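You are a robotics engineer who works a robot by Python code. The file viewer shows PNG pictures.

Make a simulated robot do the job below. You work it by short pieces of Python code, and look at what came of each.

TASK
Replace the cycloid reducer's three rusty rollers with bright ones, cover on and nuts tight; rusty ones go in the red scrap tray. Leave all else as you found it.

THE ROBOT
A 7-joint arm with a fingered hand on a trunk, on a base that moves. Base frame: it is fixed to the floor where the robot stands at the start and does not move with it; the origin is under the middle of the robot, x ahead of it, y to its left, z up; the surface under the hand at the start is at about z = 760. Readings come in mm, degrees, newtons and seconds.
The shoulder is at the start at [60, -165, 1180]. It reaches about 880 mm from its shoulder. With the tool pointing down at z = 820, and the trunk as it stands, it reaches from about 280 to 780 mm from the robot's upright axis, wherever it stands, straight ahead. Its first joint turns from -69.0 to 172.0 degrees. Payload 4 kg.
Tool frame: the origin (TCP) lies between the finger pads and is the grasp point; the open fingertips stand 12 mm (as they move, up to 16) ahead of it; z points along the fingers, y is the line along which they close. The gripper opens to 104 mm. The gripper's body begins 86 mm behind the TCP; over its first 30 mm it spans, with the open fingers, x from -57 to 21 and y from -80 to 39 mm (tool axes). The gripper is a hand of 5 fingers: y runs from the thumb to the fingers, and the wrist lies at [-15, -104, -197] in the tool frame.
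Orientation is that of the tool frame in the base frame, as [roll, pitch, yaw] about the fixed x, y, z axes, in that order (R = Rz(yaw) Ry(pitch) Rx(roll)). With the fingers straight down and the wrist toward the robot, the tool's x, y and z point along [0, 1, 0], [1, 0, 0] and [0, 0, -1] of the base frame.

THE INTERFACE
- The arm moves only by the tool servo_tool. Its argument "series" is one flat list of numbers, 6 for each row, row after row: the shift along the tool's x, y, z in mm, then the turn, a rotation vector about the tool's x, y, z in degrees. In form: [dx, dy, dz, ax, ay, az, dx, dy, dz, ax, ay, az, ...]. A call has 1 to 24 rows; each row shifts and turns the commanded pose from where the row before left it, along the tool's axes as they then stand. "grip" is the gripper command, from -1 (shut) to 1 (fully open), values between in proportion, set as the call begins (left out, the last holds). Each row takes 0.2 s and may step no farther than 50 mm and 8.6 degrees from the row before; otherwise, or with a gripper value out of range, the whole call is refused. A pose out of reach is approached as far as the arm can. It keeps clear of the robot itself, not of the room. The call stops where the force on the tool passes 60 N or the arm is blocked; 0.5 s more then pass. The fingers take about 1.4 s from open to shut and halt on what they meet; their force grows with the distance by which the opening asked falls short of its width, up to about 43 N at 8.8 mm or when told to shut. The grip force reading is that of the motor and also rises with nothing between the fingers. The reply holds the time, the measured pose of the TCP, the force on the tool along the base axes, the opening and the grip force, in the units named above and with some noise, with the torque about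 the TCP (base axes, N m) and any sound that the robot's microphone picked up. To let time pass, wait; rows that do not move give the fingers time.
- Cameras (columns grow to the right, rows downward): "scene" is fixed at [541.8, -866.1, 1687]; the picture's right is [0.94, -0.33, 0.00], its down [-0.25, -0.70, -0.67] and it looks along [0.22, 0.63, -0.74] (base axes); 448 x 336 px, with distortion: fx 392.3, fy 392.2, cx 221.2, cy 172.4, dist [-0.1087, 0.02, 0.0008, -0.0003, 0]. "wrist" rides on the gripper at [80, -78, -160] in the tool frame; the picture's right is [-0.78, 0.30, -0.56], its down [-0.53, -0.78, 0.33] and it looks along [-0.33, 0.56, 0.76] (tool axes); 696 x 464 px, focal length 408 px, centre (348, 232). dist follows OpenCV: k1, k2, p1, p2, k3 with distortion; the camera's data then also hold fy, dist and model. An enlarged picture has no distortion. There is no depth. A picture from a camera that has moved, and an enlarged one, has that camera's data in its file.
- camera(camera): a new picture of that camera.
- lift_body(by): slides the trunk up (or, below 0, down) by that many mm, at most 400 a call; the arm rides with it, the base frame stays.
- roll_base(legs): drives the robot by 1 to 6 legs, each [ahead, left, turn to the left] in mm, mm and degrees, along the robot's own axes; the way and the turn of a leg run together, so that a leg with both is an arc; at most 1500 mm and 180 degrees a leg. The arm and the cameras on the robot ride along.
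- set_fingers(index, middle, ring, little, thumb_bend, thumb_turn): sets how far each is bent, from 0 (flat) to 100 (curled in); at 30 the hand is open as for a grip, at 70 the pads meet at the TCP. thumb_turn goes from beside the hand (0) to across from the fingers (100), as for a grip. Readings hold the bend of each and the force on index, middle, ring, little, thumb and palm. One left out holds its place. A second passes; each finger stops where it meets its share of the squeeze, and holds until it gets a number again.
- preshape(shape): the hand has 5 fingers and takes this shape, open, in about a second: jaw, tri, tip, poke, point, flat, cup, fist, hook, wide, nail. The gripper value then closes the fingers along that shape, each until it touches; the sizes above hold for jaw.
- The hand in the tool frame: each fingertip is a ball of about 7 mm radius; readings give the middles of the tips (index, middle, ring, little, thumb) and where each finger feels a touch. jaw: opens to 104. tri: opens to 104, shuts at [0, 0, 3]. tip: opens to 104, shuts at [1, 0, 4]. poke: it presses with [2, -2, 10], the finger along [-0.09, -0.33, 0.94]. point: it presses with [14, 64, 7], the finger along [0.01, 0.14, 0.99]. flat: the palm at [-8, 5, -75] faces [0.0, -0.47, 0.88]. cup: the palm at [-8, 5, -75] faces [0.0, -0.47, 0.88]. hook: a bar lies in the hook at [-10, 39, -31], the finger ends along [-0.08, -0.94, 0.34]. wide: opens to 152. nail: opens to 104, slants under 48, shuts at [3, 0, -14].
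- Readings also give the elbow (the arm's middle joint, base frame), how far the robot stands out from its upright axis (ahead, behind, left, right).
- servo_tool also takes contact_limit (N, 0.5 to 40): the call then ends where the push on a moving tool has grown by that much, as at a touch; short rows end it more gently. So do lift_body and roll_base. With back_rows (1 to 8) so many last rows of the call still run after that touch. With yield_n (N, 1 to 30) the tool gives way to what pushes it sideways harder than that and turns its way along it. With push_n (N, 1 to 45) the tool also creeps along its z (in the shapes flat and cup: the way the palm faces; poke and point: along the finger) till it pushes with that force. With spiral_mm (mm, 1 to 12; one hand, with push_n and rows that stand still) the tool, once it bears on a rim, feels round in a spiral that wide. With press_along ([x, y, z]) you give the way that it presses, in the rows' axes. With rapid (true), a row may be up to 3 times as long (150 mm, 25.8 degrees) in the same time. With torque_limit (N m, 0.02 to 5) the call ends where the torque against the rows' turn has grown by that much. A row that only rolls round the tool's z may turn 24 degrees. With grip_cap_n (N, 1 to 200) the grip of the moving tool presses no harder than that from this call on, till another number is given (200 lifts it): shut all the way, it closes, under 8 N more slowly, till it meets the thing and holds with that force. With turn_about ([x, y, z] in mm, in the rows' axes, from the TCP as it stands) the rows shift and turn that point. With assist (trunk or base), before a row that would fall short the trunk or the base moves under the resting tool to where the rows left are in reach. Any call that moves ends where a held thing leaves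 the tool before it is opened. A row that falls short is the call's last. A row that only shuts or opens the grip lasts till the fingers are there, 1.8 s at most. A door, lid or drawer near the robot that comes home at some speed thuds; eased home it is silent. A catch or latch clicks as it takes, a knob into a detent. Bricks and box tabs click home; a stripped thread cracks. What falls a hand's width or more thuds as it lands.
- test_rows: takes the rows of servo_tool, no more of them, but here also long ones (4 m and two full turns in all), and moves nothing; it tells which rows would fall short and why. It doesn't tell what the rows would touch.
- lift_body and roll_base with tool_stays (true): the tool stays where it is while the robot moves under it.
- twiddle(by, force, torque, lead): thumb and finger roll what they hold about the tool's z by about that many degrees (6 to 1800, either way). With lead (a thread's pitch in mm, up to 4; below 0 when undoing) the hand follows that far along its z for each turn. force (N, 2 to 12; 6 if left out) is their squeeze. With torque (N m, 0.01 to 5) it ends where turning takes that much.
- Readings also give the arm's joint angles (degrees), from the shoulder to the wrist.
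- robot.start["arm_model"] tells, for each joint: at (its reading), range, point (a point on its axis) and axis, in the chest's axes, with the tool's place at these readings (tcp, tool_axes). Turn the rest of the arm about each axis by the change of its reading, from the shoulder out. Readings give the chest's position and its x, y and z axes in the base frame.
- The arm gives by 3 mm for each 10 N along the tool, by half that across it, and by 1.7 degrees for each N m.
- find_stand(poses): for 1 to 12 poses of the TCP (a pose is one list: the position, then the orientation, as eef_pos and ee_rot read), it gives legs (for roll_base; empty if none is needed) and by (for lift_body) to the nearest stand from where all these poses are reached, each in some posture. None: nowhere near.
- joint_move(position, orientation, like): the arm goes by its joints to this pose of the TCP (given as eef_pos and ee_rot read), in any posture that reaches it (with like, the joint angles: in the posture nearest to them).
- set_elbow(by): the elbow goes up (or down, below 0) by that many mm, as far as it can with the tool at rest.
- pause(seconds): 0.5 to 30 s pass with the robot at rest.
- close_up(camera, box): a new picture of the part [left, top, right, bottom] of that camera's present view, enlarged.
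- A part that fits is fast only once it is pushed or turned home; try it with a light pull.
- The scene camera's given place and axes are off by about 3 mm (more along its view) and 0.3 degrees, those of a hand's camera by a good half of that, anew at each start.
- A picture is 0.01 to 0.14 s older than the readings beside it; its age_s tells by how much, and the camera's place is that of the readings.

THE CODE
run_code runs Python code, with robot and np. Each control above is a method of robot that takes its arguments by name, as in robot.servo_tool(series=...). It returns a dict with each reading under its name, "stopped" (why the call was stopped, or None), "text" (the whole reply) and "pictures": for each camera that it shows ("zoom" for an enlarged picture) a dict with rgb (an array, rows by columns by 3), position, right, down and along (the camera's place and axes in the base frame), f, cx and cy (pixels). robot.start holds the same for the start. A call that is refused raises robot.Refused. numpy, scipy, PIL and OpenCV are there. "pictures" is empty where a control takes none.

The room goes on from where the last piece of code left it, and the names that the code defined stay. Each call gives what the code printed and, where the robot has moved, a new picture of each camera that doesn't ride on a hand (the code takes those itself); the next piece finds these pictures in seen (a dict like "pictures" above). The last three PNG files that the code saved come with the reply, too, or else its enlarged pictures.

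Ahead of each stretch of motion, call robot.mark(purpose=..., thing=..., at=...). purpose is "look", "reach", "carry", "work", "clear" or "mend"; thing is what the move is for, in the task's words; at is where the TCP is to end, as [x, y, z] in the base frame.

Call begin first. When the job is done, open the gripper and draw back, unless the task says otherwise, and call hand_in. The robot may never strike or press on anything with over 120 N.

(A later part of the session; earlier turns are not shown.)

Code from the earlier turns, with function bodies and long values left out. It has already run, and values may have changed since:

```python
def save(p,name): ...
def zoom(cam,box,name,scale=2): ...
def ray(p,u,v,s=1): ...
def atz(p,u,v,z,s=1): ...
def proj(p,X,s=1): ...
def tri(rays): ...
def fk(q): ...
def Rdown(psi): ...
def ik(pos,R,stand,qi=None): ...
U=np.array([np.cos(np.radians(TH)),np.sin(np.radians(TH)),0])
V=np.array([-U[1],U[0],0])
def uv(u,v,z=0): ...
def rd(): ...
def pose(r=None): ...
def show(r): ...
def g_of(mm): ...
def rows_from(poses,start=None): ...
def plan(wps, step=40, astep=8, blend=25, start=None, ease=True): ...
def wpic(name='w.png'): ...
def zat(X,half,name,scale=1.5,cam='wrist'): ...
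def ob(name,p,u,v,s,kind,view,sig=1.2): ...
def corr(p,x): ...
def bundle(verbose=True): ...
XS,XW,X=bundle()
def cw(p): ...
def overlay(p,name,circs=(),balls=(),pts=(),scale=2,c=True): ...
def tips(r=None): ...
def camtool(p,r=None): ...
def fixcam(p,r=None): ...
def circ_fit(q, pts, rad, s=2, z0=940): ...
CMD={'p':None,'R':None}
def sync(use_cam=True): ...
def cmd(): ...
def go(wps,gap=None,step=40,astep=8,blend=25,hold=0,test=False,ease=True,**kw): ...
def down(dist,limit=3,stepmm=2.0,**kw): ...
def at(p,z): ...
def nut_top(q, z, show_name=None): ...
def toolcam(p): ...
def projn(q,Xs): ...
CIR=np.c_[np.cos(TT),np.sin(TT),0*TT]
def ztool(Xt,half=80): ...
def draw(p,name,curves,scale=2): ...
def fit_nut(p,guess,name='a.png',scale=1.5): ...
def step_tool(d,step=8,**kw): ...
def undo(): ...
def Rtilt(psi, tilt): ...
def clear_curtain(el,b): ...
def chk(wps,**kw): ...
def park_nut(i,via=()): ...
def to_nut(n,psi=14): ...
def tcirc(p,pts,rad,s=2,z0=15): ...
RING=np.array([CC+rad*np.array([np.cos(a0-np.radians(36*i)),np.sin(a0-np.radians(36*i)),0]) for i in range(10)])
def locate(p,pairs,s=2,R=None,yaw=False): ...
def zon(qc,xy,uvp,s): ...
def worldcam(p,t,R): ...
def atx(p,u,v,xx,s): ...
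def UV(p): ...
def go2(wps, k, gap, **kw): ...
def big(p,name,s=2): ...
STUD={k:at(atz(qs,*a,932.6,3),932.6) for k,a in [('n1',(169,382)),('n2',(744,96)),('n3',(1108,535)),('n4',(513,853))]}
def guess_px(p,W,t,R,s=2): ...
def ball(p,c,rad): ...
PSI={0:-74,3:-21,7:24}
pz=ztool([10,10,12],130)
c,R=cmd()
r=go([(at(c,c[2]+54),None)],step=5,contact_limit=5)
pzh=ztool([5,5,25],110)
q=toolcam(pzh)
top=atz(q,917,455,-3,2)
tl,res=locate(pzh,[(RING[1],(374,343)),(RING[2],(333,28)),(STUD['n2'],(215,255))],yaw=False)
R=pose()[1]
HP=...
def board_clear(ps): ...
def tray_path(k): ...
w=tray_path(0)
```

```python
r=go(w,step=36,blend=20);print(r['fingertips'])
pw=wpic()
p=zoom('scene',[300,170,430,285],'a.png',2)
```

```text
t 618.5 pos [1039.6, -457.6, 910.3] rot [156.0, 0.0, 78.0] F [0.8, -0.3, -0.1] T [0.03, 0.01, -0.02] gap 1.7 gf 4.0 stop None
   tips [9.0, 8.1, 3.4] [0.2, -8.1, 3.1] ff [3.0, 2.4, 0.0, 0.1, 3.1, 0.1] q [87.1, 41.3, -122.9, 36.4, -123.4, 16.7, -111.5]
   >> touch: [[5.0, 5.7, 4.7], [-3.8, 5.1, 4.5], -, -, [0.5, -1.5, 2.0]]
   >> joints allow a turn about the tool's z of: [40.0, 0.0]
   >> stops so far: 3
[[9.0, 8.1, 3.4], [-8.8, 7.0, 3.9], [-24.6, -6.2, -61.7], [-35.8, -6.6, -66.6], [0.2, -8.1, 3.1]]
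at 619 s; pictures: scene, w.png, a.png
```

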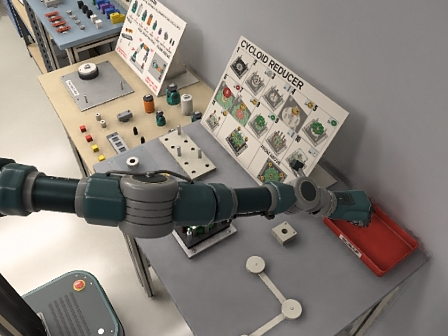

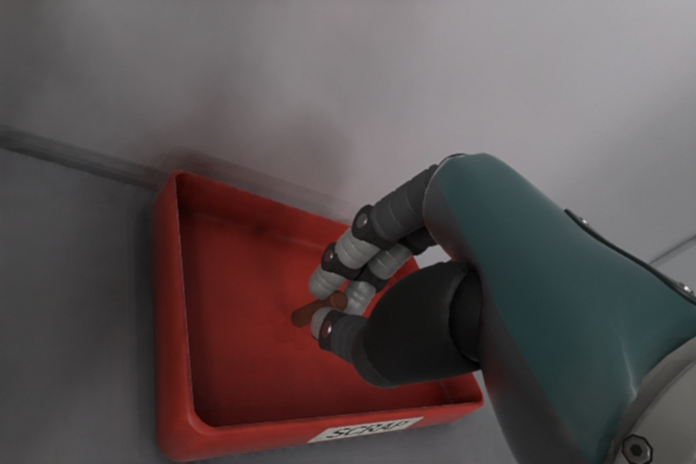

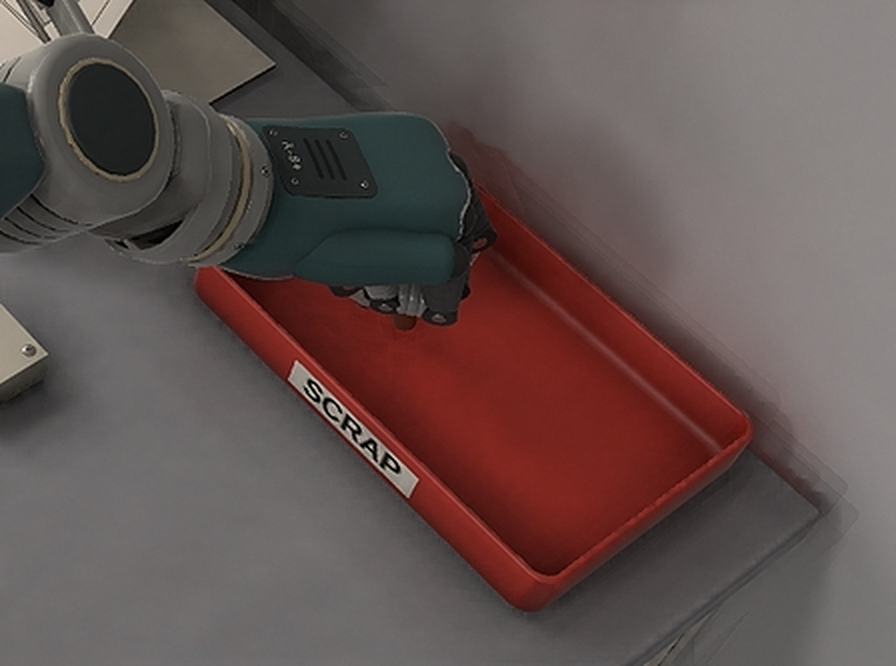

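```python
def from_tray(pk,psi):
    c,R=cmd()
    return [(c+uv(-20,6,55),None),(uv(730,-590,995),Rtilt(-16,10)),(uv(690,-400,985),psi),(at(pk,970),psi),(at(pk,932),psi)]
robot.mark(purpose='clear',thing='rusty roller',at=list(cmd()[0]+uv(-20,6,55)))
r=show(robot.servo_tool(series=[0.]*18,grip=g_of(24)))
PK=X['p3']
w=from_tray(PK,-30);bc=board_clear(plan(w,40,8,20,start=cmd()));print(bc)
if chk(w,step=40,blend=20) and bc[0]>20:
    robot.mark(purpose='reach',thing='bright roller',at=list(at(PK,906)))
    r=go(w,step=40,blend=20)
    pz=ztool([5,5,30],130);t,R=pose()
    draw(pz,'a.png',[(PK+3.6*CIR[::6]-t)@R]+[(X[h]+5.7*CIR[::6]-t)@R for h in ('h1','h2','h4','h5','h7','h8','h10')])
    p=zoom('scene',[315,185,425,285],'b.png',2)
```

```text
t 620.3 pos [1041.1, -456.7, 911.2] rot [156.0, 0.0, 78.1] F [0.4, -0.6, 0.5] T [0.01, -0.01, 0.02] gap 23.3 gf 0.0 stop None
   tips [8.3, 20.6, 4.2] [-0.2, -19.7, 2.9] ff [0.1, 0.0, 0.0, 0.1, 0.0, 0.0] q [87.1, 41.2, -122.9, 36.4, -123.3, 16.7, -111.7]
   >> mean force: [-0.08, 0.02, -0.17]
   >> joints allow a turn about the tool's z of: [40.0, 0.0]
   >> stops so far: 3
(47, ((80, -78, -160), 806, -560, 1040))
t 624.8 pos [750.6, -95.8, 934.3] rot [179.9, 0.1, 60.2] F [0.5, 0.0, 0.0] T [0.01, -0.02, 0.04] gap 23.3 gf 0.1 stop None
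   tips [8.3, 20.6, 4.2] [-0.2, -19.7, 2.9] ff [0.0, 0.0, 0.0, 0.0, 0.0, 0.0] q [101.0, 25.9, -113.6, 96.0, -116.1, 86.4, -62.2]
   >> joints allow a turn about the tool's z of: [270.0, -80.0]
   >> stops so far: 3
at 625 s; pictures: scene, a.png, b.png
```

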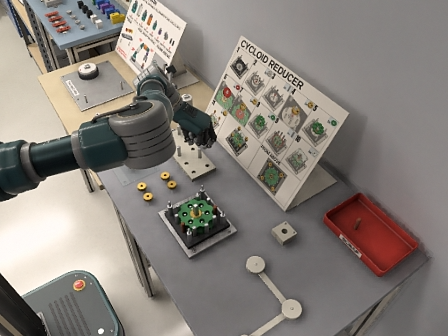

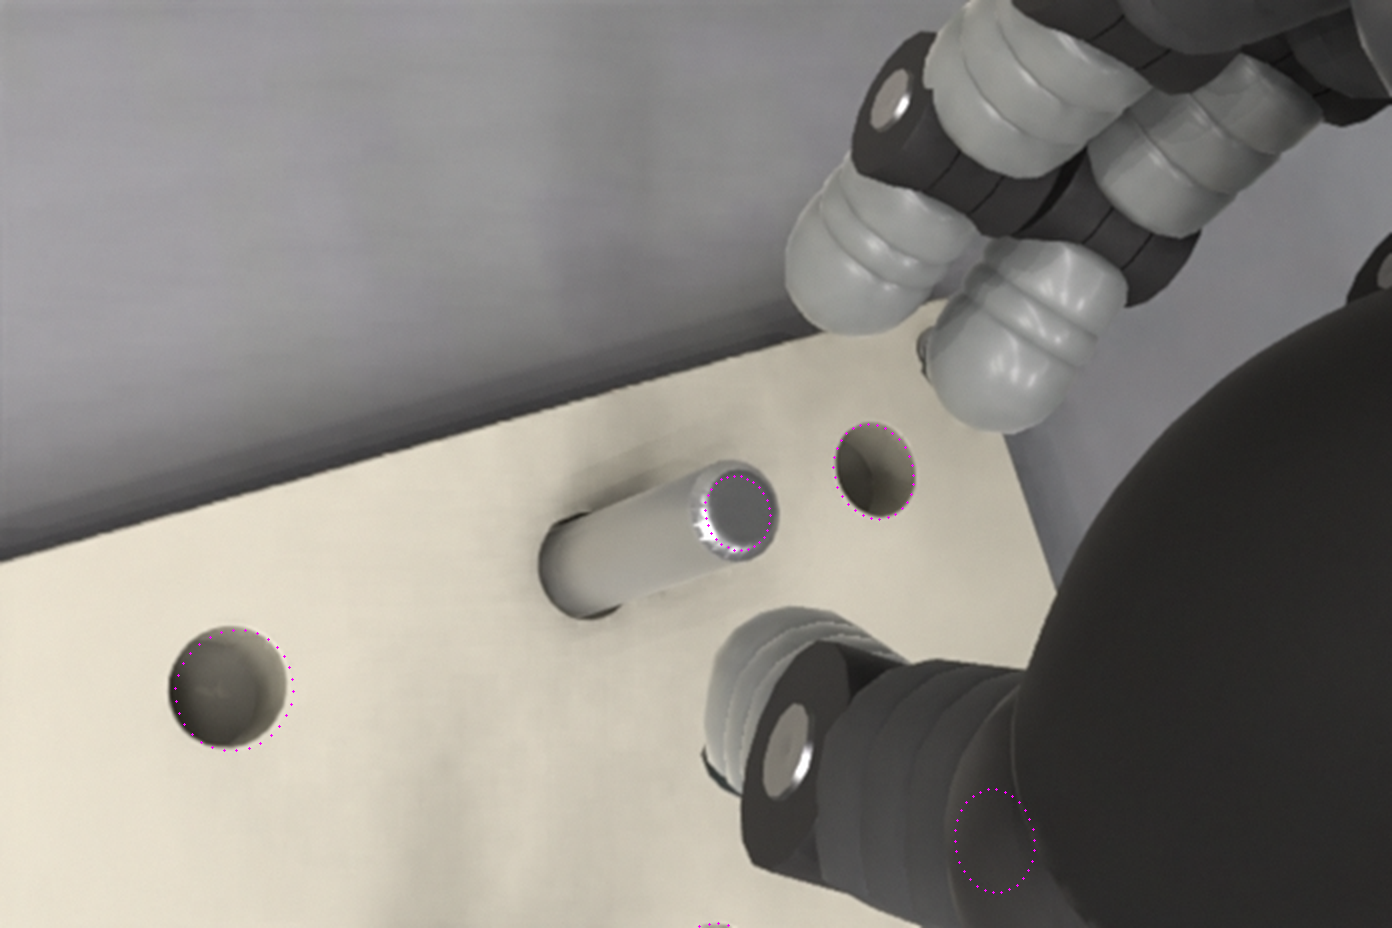

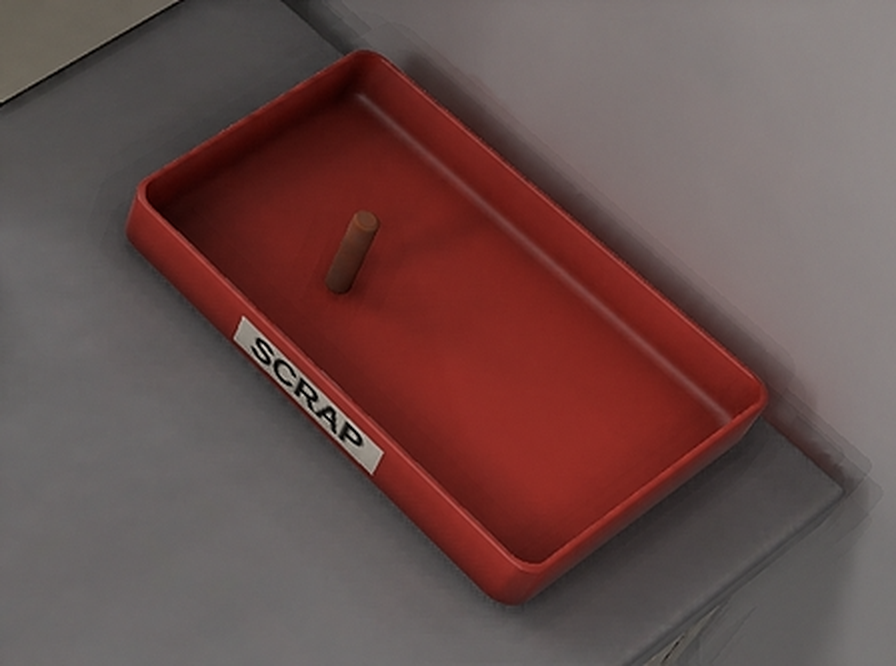

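```python
tl,res=locate(pz,[(X['p3'],(740,508)),(X['h8'],(228,686)),(X['h10'],(875,470))],yaw=True);print(tl,res)
R=pose()[1];xr=R.T@(PK-tl[:3]);xr=atz(toolcam(pz),740,508,xr[2],2);print('top in tool',xr,'hole',atz(toolcam(pz),588,565,xr[2]+32.5,2))
RT=np.array([-0.1,1.7,-3.0])
r=step_tool(xr-RT,step=10)
pz=ztool([10,10,12],130);draw(pz,'a.png',[RT+3.6*CIR[::6],RT+[0,0,32.6]+5.7*CIR[::6]])
```

```text
[750.6 -97.3 931.7   0.3] [-0.8  0.4  0.2 -0.1  0.8 -0.3  0.1]
top in tool [ 1.9  0.4 23.1] hole [ 2.2 -0.  55.6]
t 626.1 pos [750.1, -93.1, 905.7] rot [179.9, 0.2, 60.2] F [0.1, -0.4, 0.0] T [0.0, 0.0, 0.02] gap 23.3 gf 0.0 stop None
   tips [8.3, 20.6, 4.2] [-0.2, -19.7, 2.9] ff [0.0, 0.0, 0.1, 0.0, 0.1, 0.0] q [98.4, 25.0, -114.7, 94.7, -118.2, 84.8, -60.8]
   >> joints allow a turn about the tool's z of: [260.0, -80.0]
   >> stops so far: 3
at 626 s; pictures: scene, a.png
```

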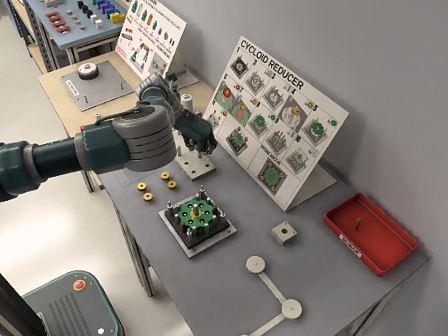

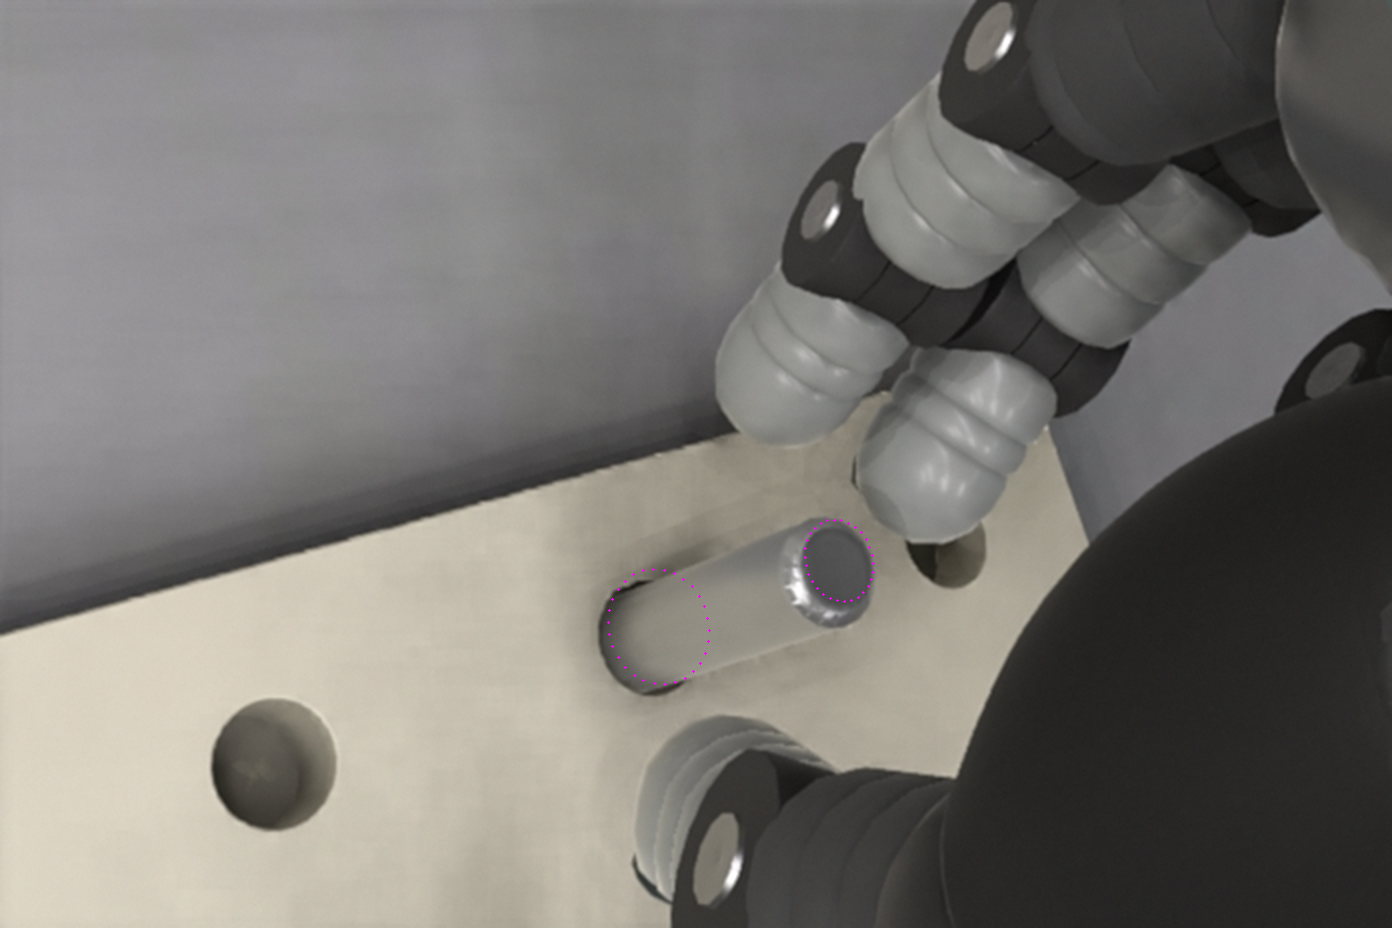

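```python
def close_on(d=(0,0,0),cap=4):
    r=show(robot.servo_tool(series=[float(a) for a in d]+[0,0,0]+[0.]*12,grip=-1,grip_cap_n=cap));CMD['p']=CMD['p']+CMD['R']@np.array(d,float)
    f=r['finger forces'];return min(f[0],f[1],f[4])>1.2
ok=close_on([0.1,-0.8,0.6])
if ok:
    robot.mark(purpose='carry',thing='bright roller',at=list(at(RING[0],912)))
    c,R=cmd()
    r=go([(at(c,c[2]+18),None)],step=6,contact_limit=5)
    if not r['stopped']:
        w=[(at(c,972),None),(at(RING[0],990),PSI[0]),(at(RING[0],960),PSI[0])]
        bc=board_clear(plan(w,30,8,15,start=cmd()));print(bc)
        if chk(w,step=30,blend=15) and bc[0]>20:
            r=go(w,step=30,blend=15)
    pz=ztool([5,5,25],110);big(pz,'a.png')
```

```text
t 627.2 pos [751.0, -93.1, 907.3] rot [179.9, 0.1, 60.2] F [0.3, -0.7, 0.4] T [0.03, 0.01, -0.01] gap 0.0 gf 3.7 stop None
   tips [9.1, 4.9, 3.6] [0.2, -11.4, 4.5] ff [1.1, 2.1, 0.0, 0.1, 2.1, 0.0] q [98.3, 25.0, -114.7, 94.9, -118.3, 84.9, -60.6]
   >> mean force: [0.18, -0.39, 0.22]
   >> touch: [[4.2, 2.5, 5.3], [-4.1, 3.5, 4.8], -, -, [0.0, -4.1, 2.6]]
   >> joints allow a turn about the tool's z of: [260.0, -80.0]
   >> stops so far: 3
at 627 s; pictures: scene
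```

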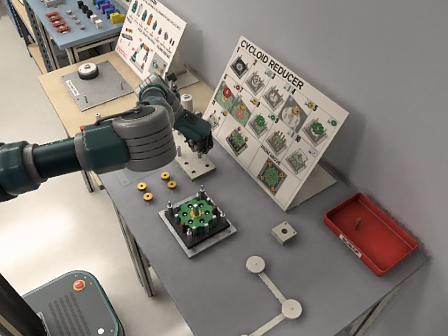

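```python
r=show(robot.pause(seconds=0.5));print(r['fingertips'])
pz=ztool([10,10,12],130);draw(pz,'a.png',[RT+3.6*CIR[::6],RT+[0,0,32.6]+5.7*CIR[::6]])
```

```text
t 627.7 pos [751.1, -93.0, 906.9] rot [179.9, 0.2, 60.2] F [-0.4, -0.1, -0.7] T [-0.02, -0.02, -0.01] gap 1.5 gf 4.0 stop None
   tips [9.1, 4.9, 3.6] [-0.7, -10.3, 3.2] ff [2.5, 3.0, 0.0, 0.0, 4.0, 0.0] q [98.3, 25.0, -114.8, 94.9, -118.3, 84.9, -60.6]
   >> mean force: [0.21, -0.54, -0.32]
   >> touch: [[4.3, 1.7, 3.8], [-4.3, 3.4, 4.2], -, -, [0.2, -3.6, 3.3]]
   >> stops so far: 3
[[9.1, 4.9, 3.6], [-8.4, 8.4, 3.6], [-25.0, -6.9, -59.6], [-35.7, -8.3, -64.6], [-0.7, -10.3, 3.2]]
at 628 s; pictures: scene, a.png
```

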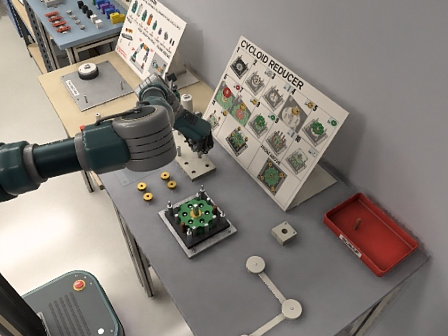

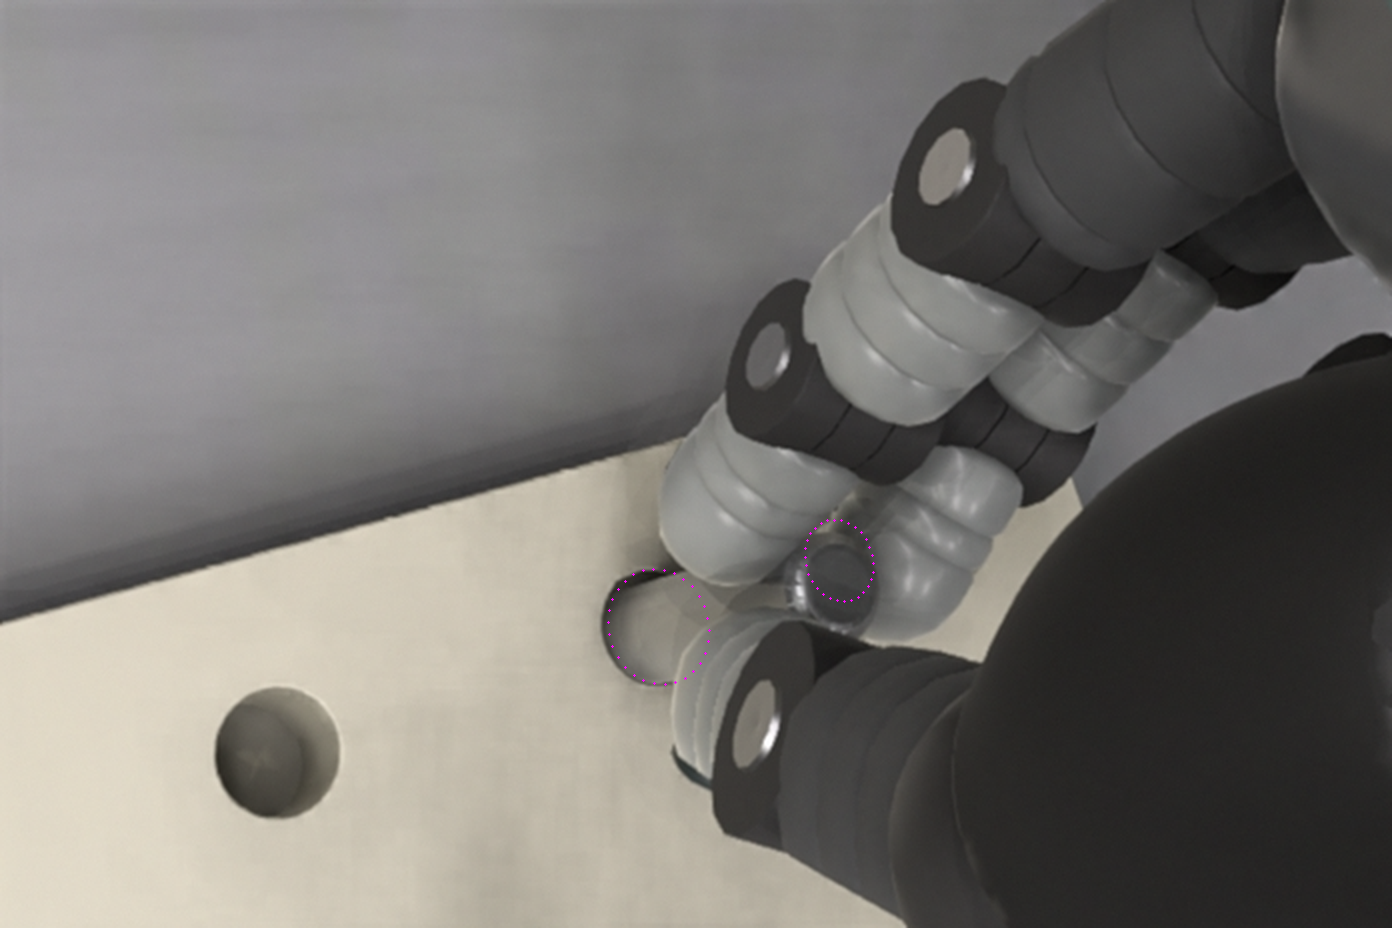

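```python
def carry_to(i):
    robot.mark(purpose='carry',thing='bright roller',at=list(at(RING[i],912)))
    c,R=cmd()
    r=go([(at(c,c[2]+18),None)],step=6,contact_limit=5)
    if r['stopped']: return None
    w=[(at(c,975),None),(at(RING[i],993),PSI[i]),(at(RING[i],960),PSI[i])]
    bc=board_clear(plan(w,30,8,15,start=cmd()));print(bc)
    if chk(w,step=30,blend=15) and bc[0]>20:
        return go(w,step=30,blend=15)
r=carry_to(0)
pz=ztool([5,5,25],110);big(pz,'a.png')
```

```text
t 629.2 pos [750.5, -92.8, 924.5] rot [179.9, 0.1, 60.2] F [0.3, -0.1, -0.2] T [-0.03, 0.0, -0.01] gap 1.6 gf 3.9 stop None
   tips [9.1, 4.9, 3.6] [-0.7, -10.3, 3.2] ff [2.5, 3.0, 0.1, 0.1, 4.0, 0.0] q [100.0, 25.5, -113.8, 95.6, -116.9, 86.0, -61.6]
   >> touch: [[3.5, 2.0, 3.3], [-4.2, 4.5, 3.9], -, -, [-0.2, -3.9, 2.9]]
   >> joints allow a turn about the tool's z of: [270.0, -80.0]
   >> stops so far: 3
(83, ((24, 65, -55), 770, -300, 992))
t 631.9 pos [666.3, -257.8, 961.4] rot [-180.0, -0.1, 16.3] F [1.0, 0.1, -1.2] T [0.0, -0.03, 0.02] gap 0.1 gf 3.5 stop None
   tips [9.1, 4.9, 3.6] [1.0, -9.8, 3.1] ff [2.5, 2.9, 0.0, 0.0, 3.4, 0.0] q [112.3, 42.7, -122.2, 113.4, -97.7, 101.9, -26.0]
   >> touch: [[3.4, 3.0, 3.8], [-5.3, 4.3, 3.9], -, -, [1.0, -3.7, 3.0]]
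   >> joints allow a turn about the tool's z of: [220.0, -120.0]
   >> stops so far: 3
at 632 s; pictures: scene, a.png
```

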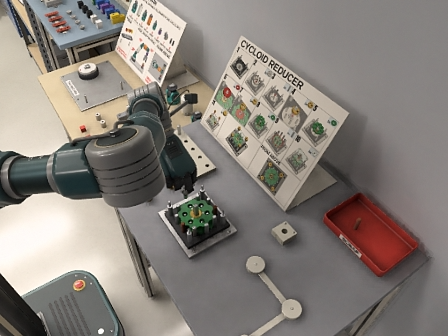

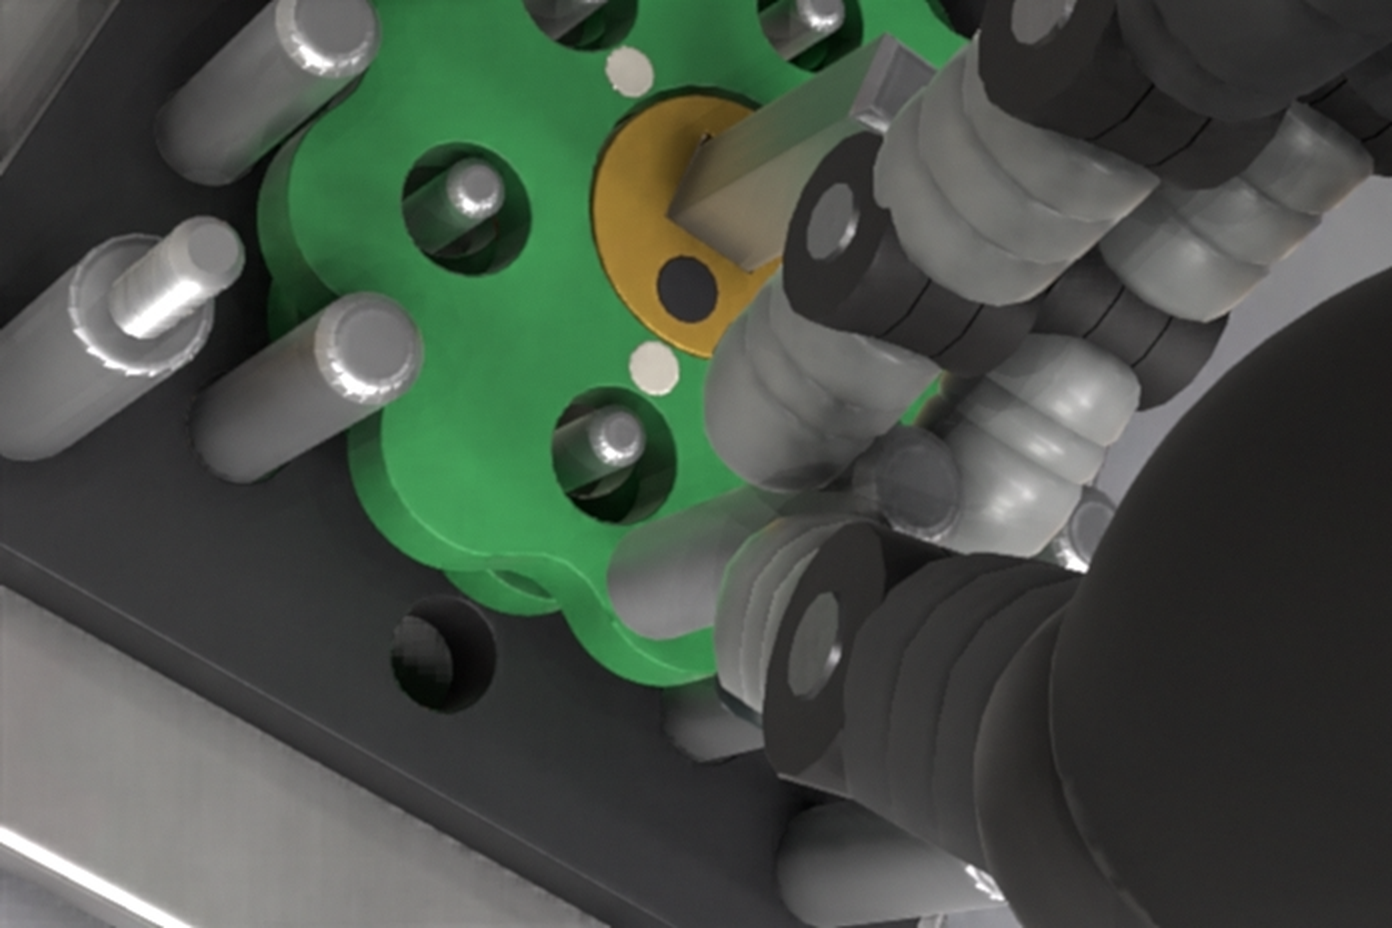

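```python
q=toolcam(pz)
top=atz(q,916,478,-3,2);low=atz(q,657,583,37.7,2);print('top',top,'low',low,'tilt',np.degrees(np.arctan2((low-top)[:2],40.7)))
tl,res=locate(pz,[(RING[1],(375,341)),(RING[2],(334,22)),(STUD['n2'],(213,248)),(at(RING[0],881.5),(444,654))],yaw=True);print(tl,res)
R=pose()[1];h=R.T@(at(RING[0],881.5)-tl[:3]);h2=atz(q,444,654,h[2],2);print('hole in tool',h,h2)
print('world low', tl[:3]+R@low,'top',tl[:3]+R@top,'ring',RING[0])
draw(pz,'a.png',[top+3.6*CIR[::6],low+5*CIR[::6],h2+5.6*CIR[::6]])
```

```text
top [-0.5  0.5 -3. ] low [-1.  -0.4 37.7] tilt [-0.7 -1.3]
[ 666.4 -259.4  959.8   -0. ] [ 0.2  1.4  0.1 -0.8  0.2 -0.1 -0.5 -0.7 -0. ]
hole in tool [ 0.6 -1.3 78.3] [ 0.5 -1.4 78.3]
world low [ 665.3 -259.3  922.1] top [ 666.  -260.   962.8] ring [ 666.7 -257.9  914.4]
at 632 s; pictures: a.png
```

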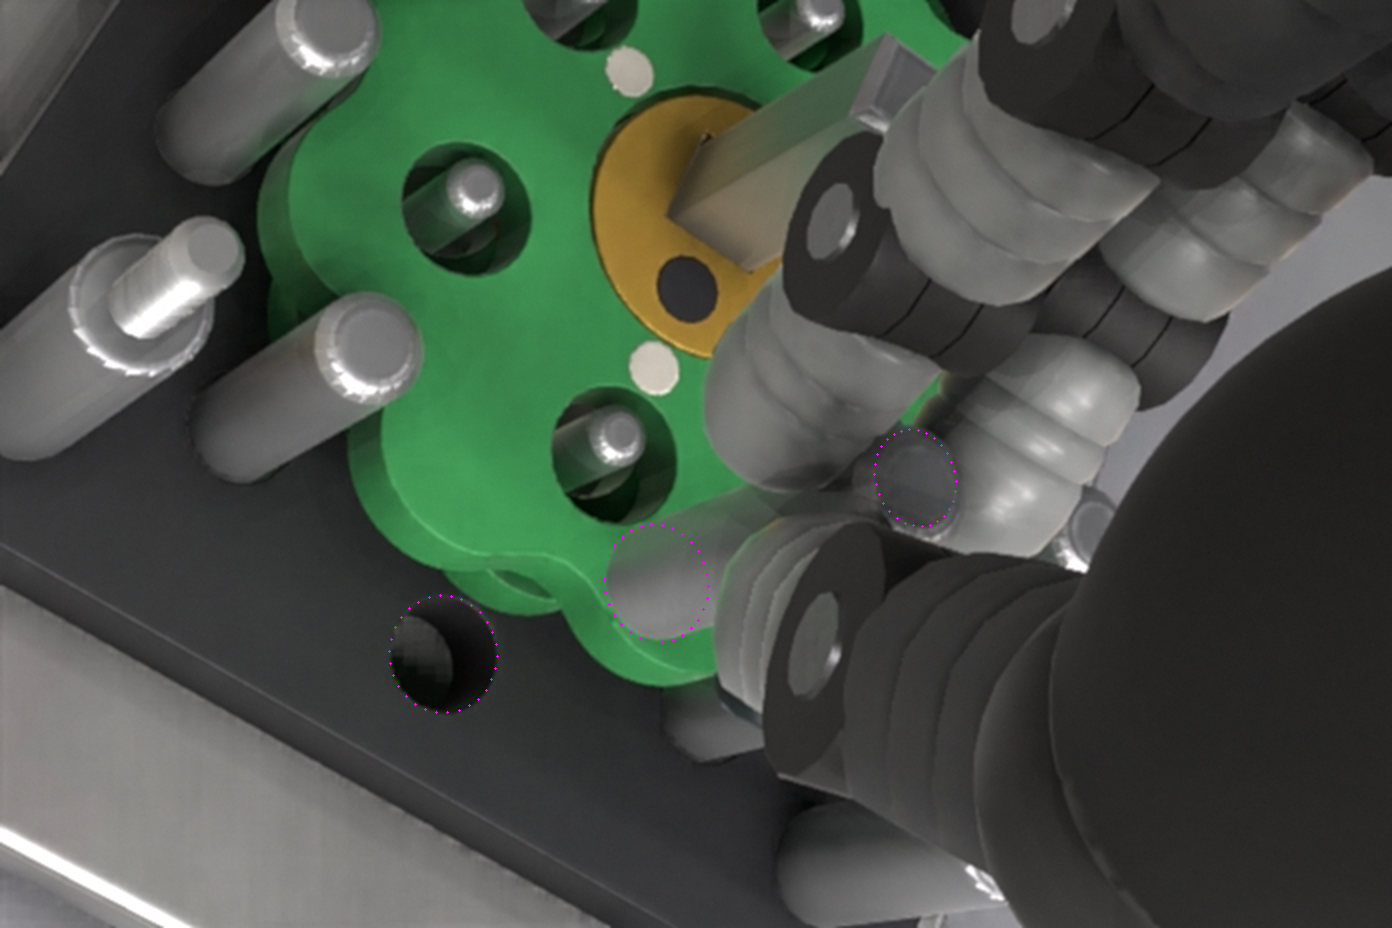

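```python
c,R=cmd()
r=go([(c+R@np.array([1.6,-1.6,10]),None),(c+R@np.array([1.6,-1.4,35]),None)],step=5,blend=2,contact_limit=2)
pz=ztool([8,3,25],110);big(pz,'a.png')
```

```text
t 634.0 pos [666.6, -256.6, 925.6] rot [-180.0, -0.1, 16.3] F [-0.1, -0.3, -0.8] T [-0.01, -0.05, 0.0] gap 0.8 gf 3.8 stop None
   tips [7.5, 4.5, 3.8] [0.5, -9.3, 2.7] ff [2.4, 3.8, 0.0, 0.0, 3.4, 0.1] q [108.1, 41.7, -123.5, 112.4, -100.8, 99.2, -24.0]
   >> touch: [[3.2, 2.3, 4.1], [-5.4, 3.9, 4.2], -, -, [-1.1, -3.0, 3.4]]
   >> joints allow a turn about the tool's z of: [220.0, -120.0]
   >> stops so far: 3
at 634 s; pictures: scene, a.png
```

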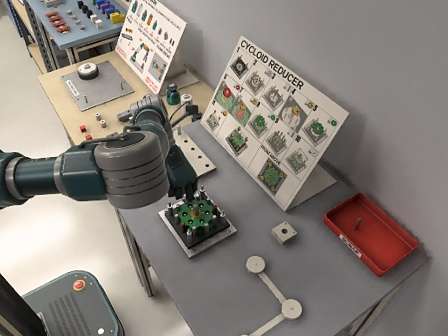

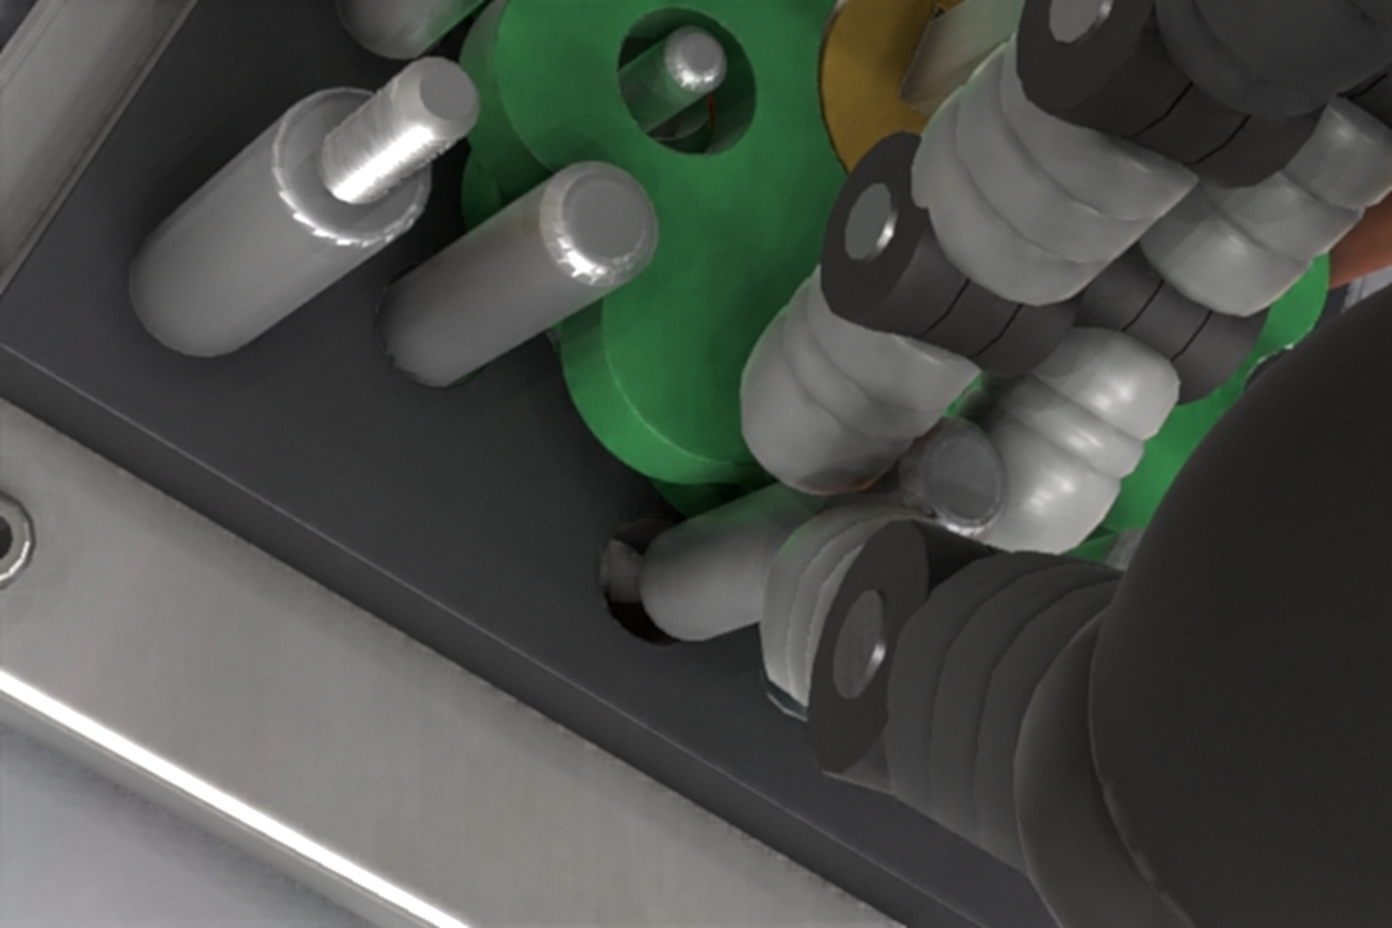

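```python
q=toolcam(pz)
tl,res=locate(pz,[(RING[1],(609,215)),(STUD['n2'],(446,93)),(at(RING[0],881.5),(657,579))],yaw=False);print(tl,res)
R=pose()[1];h=R.T@(at(RING[0],881.5)-tl[:3]);h2=atz(q,657,579,h[2],2)
top=atz(q,962,474,-3,2)
for zl in (37.7,39): low=atz(q,691,582,zl,2);print('top',top,'low',low,'hole',h2,'shift',h2-low)
draw(pz,'a.png',[top+3.6*CIR[::6],low+5*CIR[::6],h2+5.6*CIR[::6]])
```

```text
[ 666.5 -258.3  924.1   -0. ] [-1.1  1.7  0.8 -1.3  0.3 -0.2 -0.3]
top [-1.2  0.7 -3. ] low [-0.9 -1.  37.7] hole [ 0.2 -0.4 42.6] shift [1.1 0.6 4.9]
top [-1.2  0.7 -3. ] low [-1.4 -0.5 39. ] hole [ 0.2 -0.4 42.6] shift [1.6 0.1 3.6]
at 634 s; pictures: a.png
```

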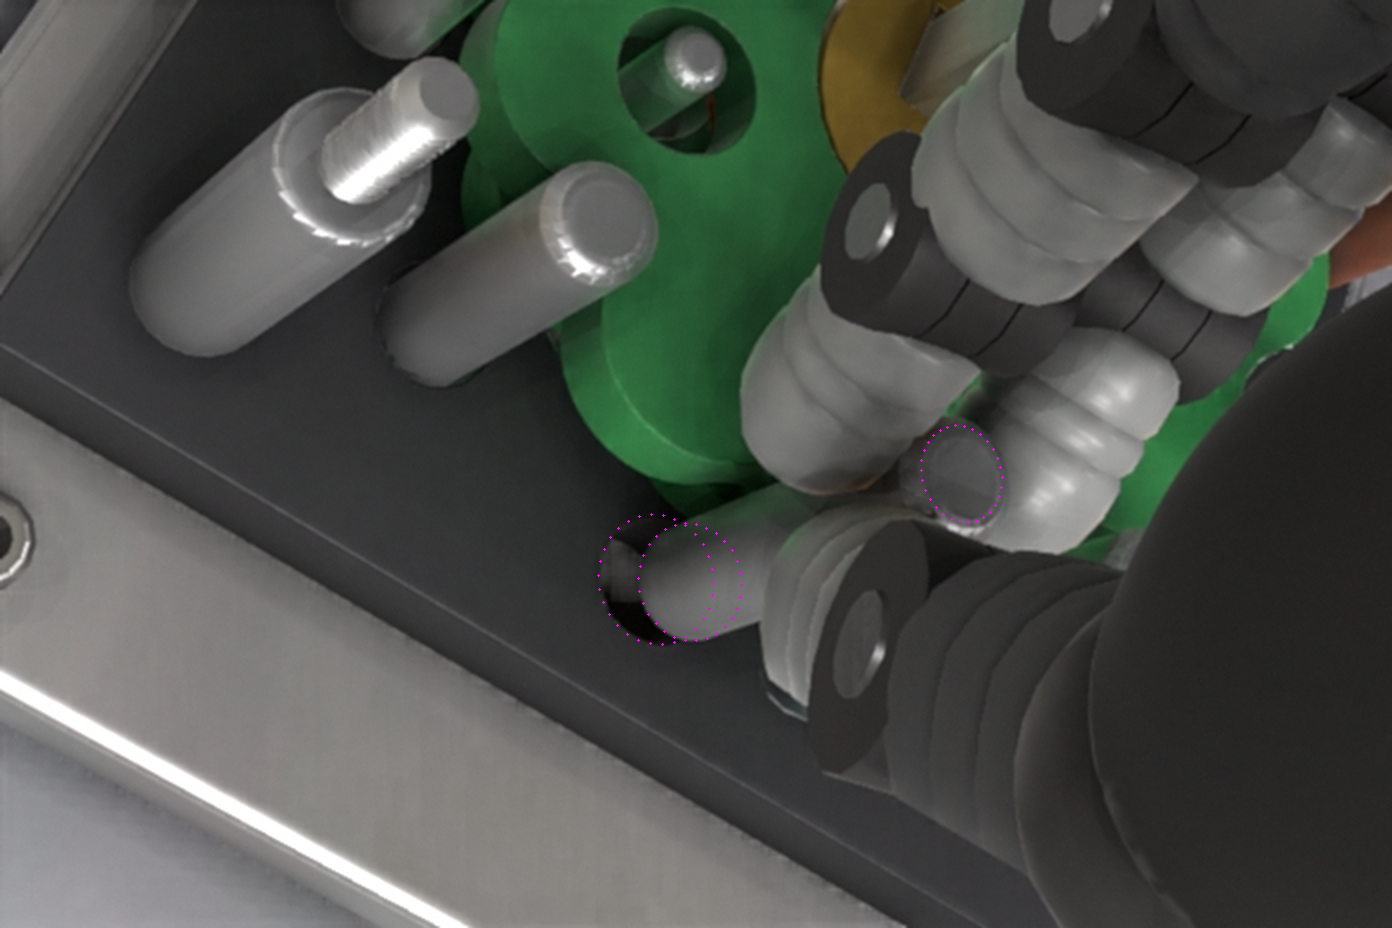

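```python
def insert(sh,depth,limit=2):
    rows=[sh[0],sh[1],0.8,0,0,0];n=int(np.ceil((depth-0.8)/1.6));rows+=[0,0,(depth-0.8)/n,0,0,0]*n
    z0=rd()['eef_pos'][2]
    r=show(robot.servo_tool(series=[float(a) for a in rows],contact_limit=limit))
    CMD['p']=CMD['p']+CMD['R']@np.array([sh[0],sh[1],depth])
    if r['stopped']: sync()
    return r
r=insert([1.3,0.3],14.5)
pz=ztool([10,10,12],130);big(pz,'a.png')
```

```text
t 636.5 pos [669.3, -256.8, 912.3] rot [-180.0, -0.1, 16.3] F [-0.3, 0.2, 0.1] T [0.0, 0.03, 0.01] gap 0.5 gf 2.6 stop None
   tips [8.8, 2.9, 4.5] [-0.9, -8.6, 2.2] ff [1.9, 2.1, 0.1, 0.0, 1.7, 0.0] q [106.5, 41.3, -124.0, 111.6, -102.0, 98.1, -23.6]
   >> touch: [[4.3, 3.8, 4.9], [-5.1, 3.6, 9.4], -, -, [-0.6, -3.4, 2.2]]
   >> joints allow a turn about the tool's z of: [220.0, -120.0]
   >> stops so far: 3
at 637 s; pictures: scene, a.png
```

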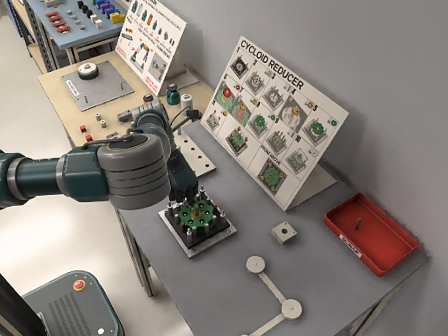

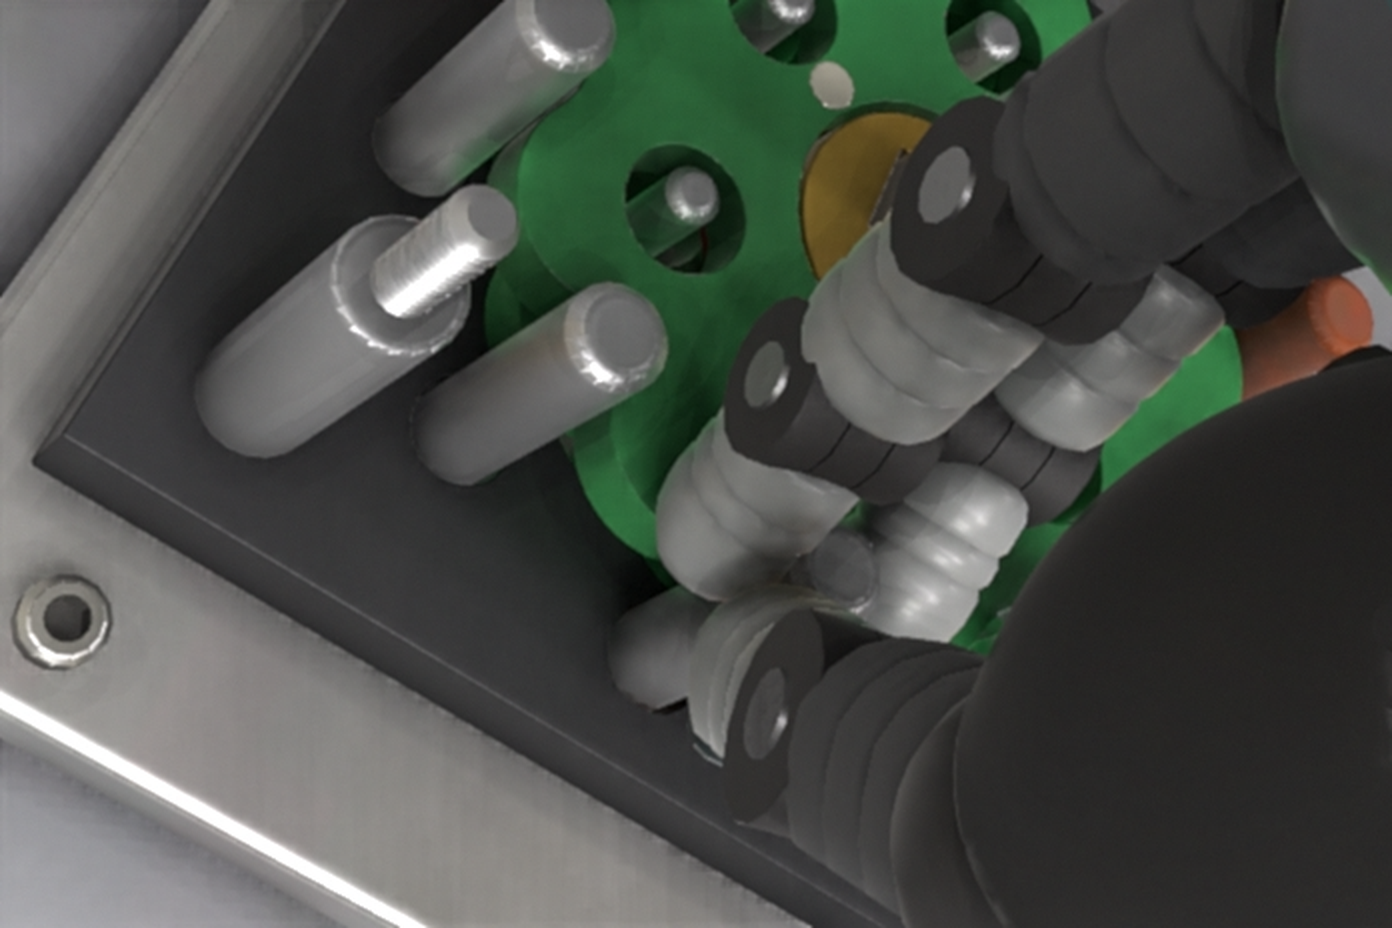

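```python
def release_and_go(i_from,i_to):
    robot.mark(purpose='clear',thing='bright roller',at=list(at(RING[i_from],956)))
    show(robot.servo_tool(series=[0,0,-0.5,0,0,0]+[0.]*6,grip=g_of(20)));CMD['p']=CMD['p']+[0,0,0.5]
    c,R=cmd()
    w=[(at(c,962),None),(at(RING[i_to],964),PSI[i_to]),(at(RING[i_to],938),PSI[i_to])]
    if not chk(w,step=22,blend=8): return None
    robot.mark(purpose='reach',thing='rusty roller',at=list(at(RING[i_to],911)))
    return go(w,step=22,blend=8)
def ringview(name='a.png',Xt=(10,0,28),half=150):
    p=ztool(list(Xt),half);t,R=pose()
    draw(p,name,[(RING[i]+3.6*CIR[::6]-t)@R for i in range(10)]+[(STUD[k]+2.2*CIR[::9]-t)@R for k in STUD])
    g={('r',i):guess_px(p,[RING[i]],t,R)[0].round() for i in range(10)};g.update({k:guess_px(p,[STUD[k]],t,R)[0].round() for k in STUD})
    print({k:tuple(int(a) for a in v) for k,v in g.items() if 0<v[0]<1392 and 0<v[1]<928});return p
r=release_and_go(0,3)
pz=ringview()
ps_=zoom('scene',[160,180,236,237],'b.png',2)
```

```text
t 638.1 pos [669.4, -256.8, 912.2] rot [-180.0, -0.1, 16.3] F [0.3, 0.1, 1.0] T [0.01, -0.04, -0.02] gap 20.5 gf 0.0 stop None
   tips [8.5, 17.0, 4.2] [0.7, -17.5, 2.6] ff [0.0, 0.6, 0.0, 0.0, 0.0, 0.0] q [106.5, 41.3, -124.0, 111.6, -102.0, 98.1, -23.6]
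   >> touch: [-, [-12.8, 15.7, 11.7], -, -, -]
   >> joints allow a turn about the tool's z of: [220.0, -120.0]
   >> stops so far: 3
t 641.2 pos [725.3, -308.9, 939.5] rot [179.9, -0.3, 69.0] F [0.0, 0.3, -0.8] T [0.01, -0.02, 0.06] gap 20.5 gf 0.0 stop None
   tips [8.5, 17.0, 4.2] [0.7, -17.5, 2.6] ff [0.0, 0.0, 0.0, 0.0, 0.0, 0.1] q [111.7, 64.3, -124.6, 118.2, -127.6, 73.9, -82.1]
   >> joints allow a turn about the tool's z of: [290.0, -60.0]
   >> stops so far: 3
{('r', 1): (305, 753), ('r', 2): (521, 529), ('r', 3): (770, 492), ('r', 4): (974, 614), ('r', 5): (1087, 846), 'n2': (244, 528), 'n3': (1087, 411)}
at 641 s; pictures: scene, a.png, b.png
```

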